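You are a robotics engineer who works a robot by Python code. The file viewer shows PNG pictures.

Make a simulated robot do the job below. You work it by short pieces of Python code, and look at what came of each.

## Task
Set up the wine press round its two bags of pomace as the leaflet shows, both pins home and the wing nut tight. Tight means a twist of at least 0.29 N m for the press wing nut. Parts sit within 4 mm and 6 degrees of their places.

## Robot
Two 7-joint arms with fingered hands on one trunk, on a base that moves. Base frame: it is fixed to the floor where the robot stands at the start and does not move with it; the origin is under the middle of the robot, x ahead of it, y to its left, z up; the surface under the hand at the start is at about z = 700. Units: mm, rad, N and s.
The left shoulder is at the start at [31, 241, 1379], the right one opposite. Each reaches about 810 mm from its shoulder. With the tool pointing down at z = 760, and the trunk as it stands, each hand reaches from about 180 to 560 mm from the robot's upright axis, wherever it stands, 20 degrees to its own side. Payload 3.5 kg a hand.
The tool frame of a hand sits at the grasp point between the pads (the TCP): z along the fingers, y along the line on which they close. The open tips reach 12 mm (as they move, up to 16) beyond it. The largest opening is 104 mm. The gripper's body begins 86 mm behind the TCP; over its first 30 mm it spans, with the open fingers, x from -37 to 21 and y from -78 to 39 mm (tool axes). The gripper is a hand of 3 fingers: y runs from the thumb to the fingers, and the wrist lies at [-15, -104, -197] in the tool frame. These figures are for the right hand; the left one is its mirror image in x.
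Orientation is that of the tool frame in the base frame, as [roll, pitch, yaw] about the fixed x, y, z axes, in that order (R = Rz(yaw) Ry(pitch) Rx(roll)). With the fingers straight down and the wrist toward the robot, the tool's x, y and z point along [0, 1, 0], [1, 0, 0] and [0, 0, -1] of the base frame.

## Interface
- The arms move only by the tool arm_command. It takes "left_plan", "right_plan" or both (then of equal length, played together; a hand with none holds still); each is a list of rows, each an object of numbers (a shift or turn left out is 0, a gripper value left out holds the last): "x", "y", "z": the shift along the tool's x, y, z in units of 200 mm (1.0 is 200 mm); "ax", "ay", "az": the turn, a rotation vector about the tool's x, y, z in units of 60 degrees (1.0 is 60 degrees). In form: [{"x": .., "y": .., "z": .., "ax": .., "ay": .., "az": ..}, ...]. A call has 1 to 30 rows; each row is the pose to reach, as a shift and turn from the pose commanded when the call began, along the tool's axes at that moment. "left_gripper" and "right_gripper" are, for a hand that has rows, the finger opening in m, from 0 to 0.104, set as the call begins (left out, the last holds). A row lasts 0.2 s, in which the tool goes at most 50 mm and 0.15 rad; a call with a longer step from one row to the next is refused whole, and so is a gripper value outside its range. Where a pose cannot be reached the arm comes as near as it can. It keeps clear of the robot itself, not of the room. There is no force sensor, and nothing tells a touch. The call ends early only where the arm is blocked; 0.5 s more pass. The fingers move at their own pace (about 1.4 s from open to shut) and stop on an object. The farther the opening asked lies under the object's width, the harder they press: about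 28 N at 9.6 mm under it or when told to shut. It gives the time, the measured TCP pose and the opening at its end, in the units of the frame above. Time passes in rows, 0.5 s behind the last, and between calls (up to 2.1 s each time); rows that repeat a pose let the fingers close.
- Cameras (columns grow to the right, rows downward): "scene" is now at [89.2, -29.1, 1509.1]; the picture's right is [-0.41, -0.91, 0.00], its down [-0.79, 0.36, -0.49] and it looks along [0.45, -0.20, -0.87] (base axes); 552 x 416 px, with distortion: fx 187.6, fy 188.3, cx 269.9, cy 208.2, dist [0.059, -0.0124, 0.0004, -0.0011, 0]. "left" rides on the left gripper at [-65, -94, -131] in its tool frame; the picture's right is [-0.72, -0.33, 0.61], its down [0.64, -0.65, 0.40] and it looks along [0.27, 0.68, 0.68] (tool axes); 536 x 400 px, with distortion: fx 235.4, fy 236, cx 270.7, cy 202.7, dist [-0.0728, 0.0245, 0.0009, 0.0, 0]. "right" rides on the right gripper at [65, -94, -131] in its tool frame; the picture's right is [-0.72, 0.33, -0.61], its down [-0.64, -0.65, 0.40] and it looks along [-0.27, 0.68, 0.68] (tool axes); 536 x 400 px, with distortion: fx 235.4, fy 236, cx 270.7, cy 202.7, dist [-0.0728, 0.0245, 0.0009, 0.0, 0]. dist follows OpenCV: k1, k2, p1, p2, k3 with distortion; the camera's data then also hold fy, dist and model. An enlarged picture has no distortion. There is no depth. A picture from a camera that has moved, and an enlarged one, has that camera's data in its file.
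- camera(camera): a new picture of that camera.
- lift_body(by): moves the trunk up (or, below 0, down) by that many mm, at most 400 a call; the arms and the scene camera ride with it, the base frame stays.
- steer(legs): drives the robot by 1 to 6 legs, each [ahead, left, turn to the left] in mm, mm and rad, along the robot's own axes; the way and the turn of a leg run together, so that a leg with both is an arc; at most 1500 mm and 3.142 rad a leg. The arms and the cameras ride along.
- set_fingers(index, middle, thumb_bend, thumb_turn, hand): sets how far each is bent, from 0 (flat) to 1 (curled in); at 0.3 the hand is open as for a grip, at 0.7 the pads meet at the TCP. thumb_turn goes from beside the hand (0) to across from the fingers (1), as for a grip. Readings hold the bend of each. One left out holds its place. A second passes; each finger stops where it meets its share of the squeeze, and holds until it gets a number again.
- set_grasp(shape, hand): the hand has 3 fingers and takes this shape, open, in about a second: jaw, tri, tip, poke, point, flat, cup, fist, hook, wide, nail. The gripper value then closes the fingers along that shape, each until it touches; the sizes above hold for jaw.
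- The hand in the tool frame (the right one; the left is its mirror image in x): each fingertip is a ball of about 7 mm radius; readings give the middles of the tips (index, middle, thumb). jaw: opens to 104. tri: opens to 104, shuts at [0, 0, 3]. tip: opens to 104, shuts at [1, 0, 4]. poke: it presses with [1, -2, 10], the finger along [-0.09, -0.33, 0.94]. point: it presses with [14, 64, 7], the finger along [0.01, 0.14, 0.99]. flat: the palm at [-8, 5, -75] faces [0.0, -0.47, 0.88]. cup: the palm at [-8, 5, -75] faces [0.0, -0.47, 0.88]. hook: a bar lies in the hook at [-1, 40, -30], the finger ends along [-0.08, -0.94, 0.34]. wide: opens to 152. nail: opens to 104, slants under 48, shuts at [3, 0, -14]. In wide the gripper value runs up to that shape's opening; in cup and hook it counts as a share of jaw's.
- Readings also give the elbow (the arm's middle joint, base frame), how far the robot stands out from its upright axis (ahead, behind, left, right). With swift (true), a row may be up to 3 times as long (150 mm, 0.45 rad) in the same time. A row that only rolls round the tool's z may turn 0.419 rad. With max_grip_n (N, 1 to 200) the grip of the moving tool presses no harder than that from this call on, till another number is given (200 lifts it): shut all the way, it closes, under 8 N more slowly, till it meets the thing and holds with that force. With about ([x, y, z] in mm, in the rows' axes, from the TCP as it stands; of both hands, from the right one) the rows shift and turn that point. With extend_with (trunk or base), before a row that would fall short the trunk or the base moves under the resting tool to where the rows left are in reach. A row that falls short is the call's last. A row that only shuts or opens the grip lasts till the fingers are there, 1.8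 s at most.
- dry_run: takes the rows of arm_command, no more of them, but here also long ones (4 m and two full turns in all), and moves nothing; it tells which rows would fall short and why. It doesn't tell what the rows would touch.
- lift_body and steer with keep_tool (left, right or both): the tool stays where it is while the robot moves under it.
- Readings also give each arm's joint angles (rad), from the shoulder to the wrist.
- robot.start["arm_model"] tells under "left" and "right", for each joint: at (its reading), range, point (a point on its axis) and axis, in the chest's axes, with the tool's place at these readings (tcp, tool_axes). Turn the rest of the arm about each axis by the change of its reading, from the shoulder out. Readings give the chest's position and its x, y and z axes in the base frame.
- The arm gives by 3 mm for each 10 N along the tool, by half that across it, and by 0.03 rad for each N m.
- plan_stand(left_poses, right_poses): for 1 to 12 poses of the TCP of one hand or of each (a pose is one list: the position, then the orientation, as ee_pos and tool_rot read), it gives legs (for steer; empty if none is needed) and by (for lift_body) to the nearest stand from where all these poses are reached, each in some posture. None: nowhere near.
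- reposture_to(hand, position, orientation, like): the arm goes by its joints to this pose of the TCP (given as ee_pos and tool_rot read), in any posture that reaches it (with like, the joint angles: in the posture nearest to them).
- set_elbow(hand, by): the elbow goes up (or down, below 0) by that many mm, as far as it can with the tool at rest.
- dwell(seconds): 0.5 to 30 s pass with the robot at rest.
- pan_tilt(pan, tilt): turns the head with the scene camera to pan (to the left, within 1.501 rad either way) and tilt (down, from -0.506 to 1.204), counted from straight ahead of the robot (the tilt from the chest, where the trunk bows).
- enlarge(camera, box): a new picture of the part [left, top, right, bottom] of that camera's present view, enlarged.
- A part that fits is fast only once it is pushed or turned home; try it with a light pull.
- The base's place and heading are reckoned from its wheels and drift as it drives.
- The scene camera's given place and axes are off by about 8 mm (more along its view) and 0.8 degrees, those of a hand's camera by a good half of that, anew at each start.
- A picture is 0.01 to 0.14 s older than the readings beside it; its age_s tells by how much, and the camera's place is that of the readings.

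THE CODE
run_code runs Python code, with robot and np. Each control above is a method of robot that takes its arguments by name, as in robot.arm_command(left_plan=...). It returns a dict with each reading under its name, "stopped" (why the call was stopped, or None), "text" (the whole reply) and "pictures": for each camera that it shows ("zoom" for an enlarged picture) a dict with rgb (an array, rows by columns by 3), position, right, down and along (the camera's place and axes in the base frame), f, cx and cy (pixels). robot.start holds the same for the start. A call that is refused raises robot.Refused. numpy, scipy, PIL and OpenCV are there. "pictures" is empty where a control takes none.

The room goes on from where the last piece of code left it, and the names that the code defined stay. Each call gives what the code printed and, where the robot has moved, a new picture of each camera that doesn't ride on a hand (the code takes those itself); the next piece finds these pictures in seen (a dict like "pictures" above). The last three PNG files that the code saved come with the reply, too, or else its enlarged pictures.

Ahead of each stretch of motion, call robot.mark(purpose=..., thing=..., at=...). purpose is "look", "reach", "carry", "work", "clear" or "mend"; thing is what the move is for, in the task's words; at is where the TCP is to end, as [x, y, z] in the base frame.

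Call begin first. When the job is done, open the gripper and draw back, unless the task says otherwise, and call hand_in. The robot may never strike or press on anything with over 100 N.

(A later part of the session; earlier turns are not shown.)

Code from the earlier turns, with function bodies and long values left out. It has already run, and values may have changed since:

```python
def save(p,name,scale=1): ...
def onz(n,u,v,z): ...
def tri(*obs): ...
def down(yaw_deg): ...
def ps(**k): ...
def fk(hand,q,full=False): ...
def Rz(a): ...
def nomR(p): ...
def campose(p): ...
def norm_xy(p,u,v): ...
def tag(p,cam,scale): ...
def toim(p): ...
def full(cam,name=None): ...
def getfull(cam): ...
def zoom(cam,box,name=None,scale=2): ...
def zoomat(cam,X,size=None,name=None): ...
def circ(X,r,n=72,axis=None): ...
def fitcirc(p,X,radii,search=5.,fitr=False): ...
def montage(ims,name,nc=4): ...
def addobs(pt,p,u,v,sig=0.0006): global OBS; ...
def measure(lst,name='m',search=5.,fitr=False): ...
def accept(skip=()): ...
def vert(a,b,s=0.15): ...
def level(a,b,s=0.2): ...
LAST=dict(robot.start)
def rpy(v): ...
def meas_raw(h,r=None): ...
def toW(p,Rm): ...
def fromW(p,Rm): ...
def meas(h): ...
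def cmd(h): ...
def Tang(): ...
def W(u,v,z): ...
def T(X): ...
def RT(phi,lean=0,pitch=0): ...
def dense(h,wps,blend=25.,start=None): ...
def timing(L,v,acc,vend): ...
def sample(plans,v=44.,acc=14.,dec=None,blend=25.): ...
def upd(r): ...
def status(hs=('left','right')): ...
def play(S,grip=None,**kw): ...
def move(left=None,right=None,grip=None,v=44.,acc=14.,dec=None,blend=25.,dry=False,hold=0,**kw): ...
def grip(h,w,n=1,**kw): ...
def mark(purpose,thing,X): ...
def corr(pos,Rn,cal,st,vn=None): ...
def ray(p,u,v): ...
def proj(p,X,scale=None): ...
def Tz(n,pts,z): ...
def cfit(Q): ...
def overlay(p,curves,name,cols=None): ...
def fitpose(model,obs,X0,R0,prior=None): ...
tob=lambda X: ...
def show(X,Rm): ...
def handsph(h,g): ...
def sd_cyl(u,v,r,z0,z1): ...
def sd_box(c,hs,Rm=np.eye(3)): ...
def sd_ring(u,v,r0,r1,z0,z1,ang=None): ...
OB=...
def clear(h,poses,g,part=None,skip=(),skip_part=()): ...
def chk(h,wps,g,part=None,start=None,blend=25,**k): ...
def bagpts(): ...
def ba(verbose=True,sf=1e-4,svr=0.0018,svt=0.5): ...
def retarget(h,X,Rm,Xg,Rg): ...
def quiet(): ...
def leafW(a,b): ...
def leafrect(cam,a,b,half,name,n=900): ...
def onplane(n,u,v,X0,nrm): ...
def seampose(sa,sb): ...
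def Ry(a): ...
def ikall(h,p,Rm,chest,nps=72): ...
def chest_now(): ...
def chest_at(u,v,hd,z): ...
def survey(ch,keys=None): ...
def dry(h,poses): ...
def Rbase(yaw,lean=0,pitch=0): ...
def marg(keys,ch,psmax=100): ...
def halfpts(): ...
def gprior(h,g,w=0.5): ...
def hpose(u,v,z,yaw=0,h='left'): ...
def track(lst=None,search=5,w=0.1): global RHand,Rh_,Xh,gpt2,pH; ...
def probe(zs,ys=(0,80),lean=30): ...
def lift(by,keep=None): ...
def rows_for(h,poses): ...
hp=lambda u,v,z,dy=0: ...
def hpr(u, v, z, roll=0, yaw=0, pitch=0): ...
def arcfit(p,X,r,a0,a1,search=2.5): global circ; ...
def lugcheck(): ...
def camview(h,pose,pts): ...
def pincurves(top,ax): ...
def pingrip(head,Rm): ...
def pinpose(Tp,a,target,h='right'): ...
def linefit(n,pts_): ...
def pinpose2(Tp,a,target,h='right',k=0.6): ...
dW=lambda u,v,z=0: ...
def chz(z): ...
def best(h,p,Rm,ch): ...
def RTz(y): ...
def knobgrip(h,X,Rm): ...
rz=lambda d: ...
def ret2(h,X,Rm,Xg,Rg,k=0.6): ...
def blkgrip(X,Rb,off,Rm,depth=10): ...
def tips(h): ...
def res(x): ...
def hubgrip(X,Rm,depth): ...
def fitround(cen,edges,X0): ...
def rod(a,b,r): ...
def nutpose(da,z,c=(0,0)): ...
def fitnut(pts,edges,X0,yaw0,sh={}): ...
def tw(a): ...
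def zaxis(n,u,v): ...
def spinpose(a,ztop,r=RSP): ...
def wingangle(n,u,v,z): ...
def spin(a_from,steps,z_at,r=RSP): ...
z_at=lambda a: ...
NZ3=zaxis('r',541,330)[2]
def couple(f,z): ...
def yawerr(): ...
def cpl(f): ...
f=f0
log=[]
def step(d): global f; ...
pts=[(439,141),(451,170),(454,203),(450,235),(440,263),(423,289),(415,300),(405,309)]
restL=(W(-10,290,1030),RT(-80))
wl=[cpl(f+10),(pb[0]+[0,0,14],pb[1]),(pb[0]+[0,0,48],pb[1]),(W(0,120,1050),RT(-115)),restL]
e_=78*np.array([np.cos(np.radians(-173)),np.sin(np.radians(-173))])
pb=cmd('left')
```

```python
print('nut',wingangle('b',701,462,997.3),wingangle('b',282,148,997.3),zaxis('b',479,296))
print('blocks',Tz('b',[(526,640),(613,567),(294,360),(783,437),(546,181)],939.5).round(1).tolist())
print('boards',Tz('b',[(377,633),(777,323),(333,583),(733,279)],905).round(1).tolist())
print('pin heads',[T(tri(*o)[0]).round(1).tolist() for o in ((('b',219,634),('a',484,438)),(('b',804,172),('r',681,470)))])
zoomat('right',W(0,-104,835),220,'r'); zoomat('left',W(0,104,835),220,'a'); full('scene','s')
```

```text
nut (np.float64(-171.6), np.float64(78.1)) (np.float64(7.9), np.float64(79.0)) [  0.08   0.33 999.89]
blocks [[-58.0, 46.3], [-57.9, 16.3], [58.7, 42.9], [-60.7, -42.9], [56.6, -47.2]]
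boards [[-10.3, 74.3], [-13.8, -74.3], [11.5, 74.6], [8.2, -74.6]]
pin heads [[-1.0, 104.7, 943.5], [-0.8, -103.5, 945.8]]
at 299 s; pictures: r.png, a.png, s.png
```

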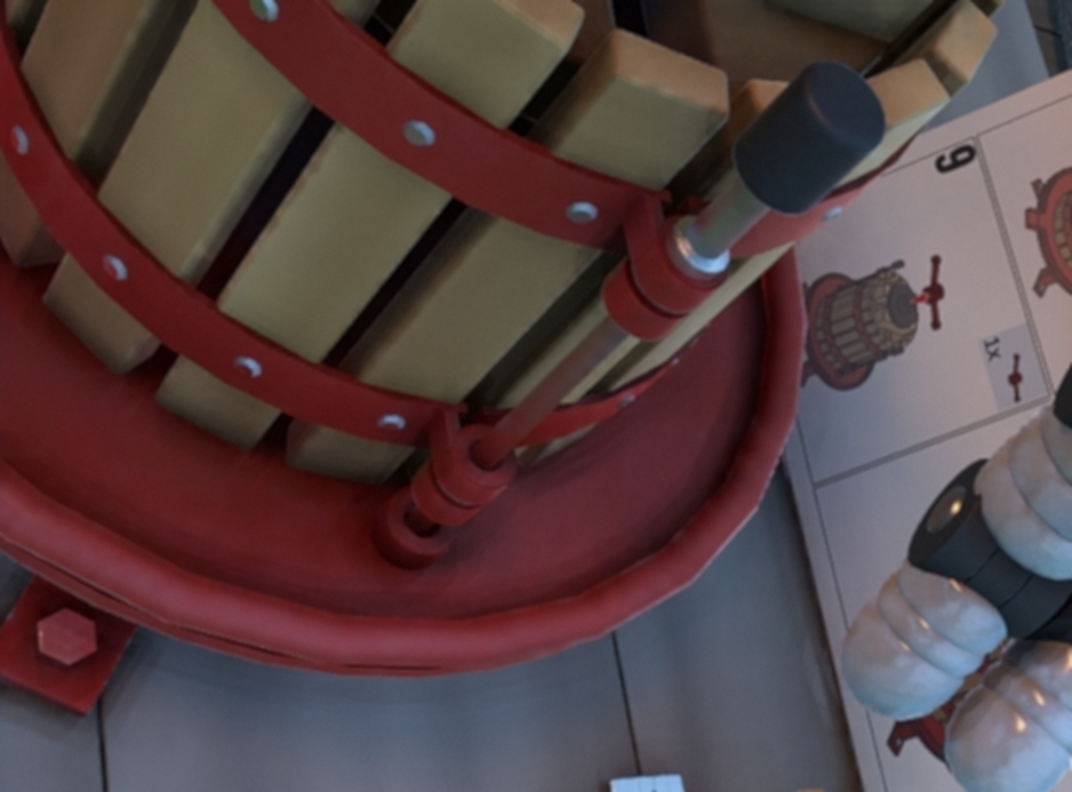

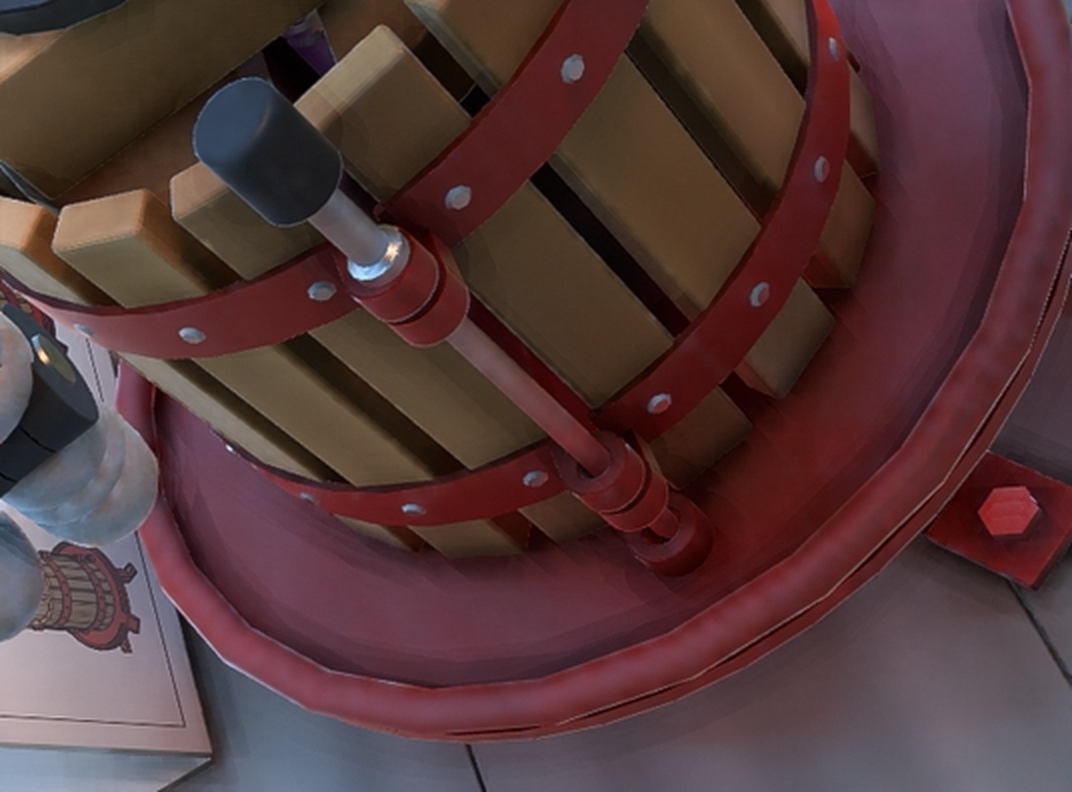

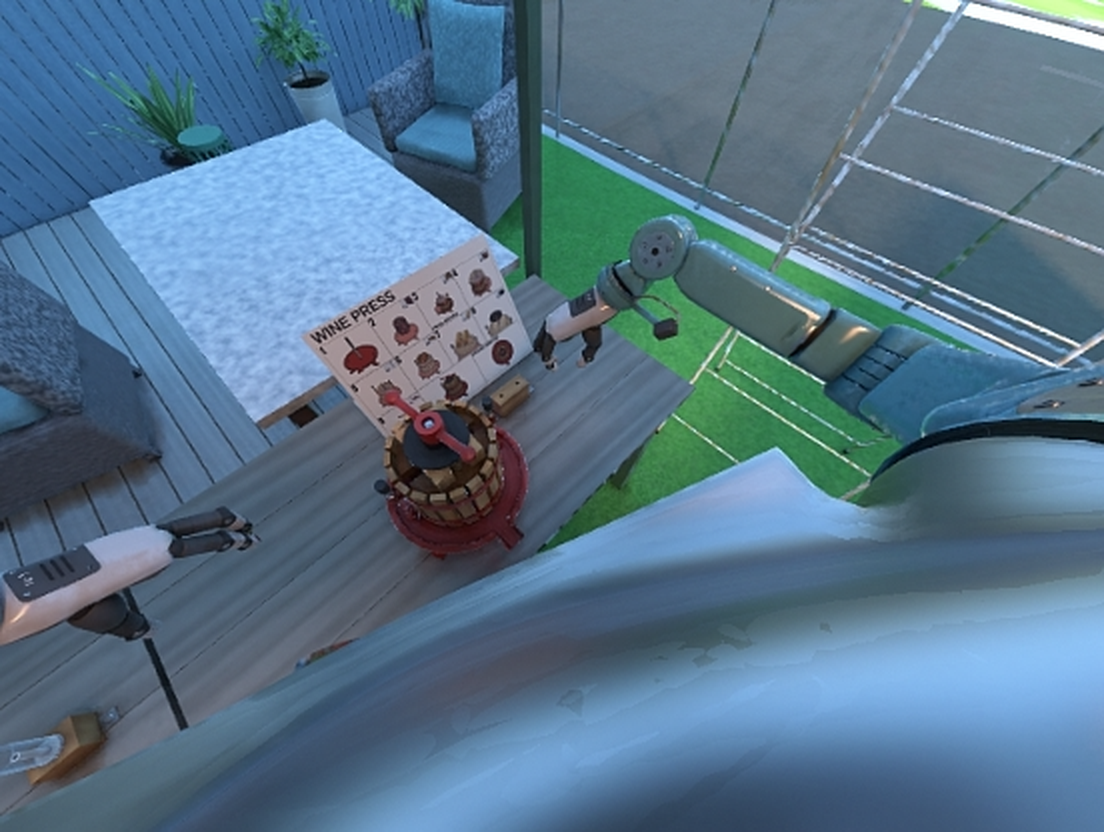

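Request:
hand_in()

```text
Handed in.
```

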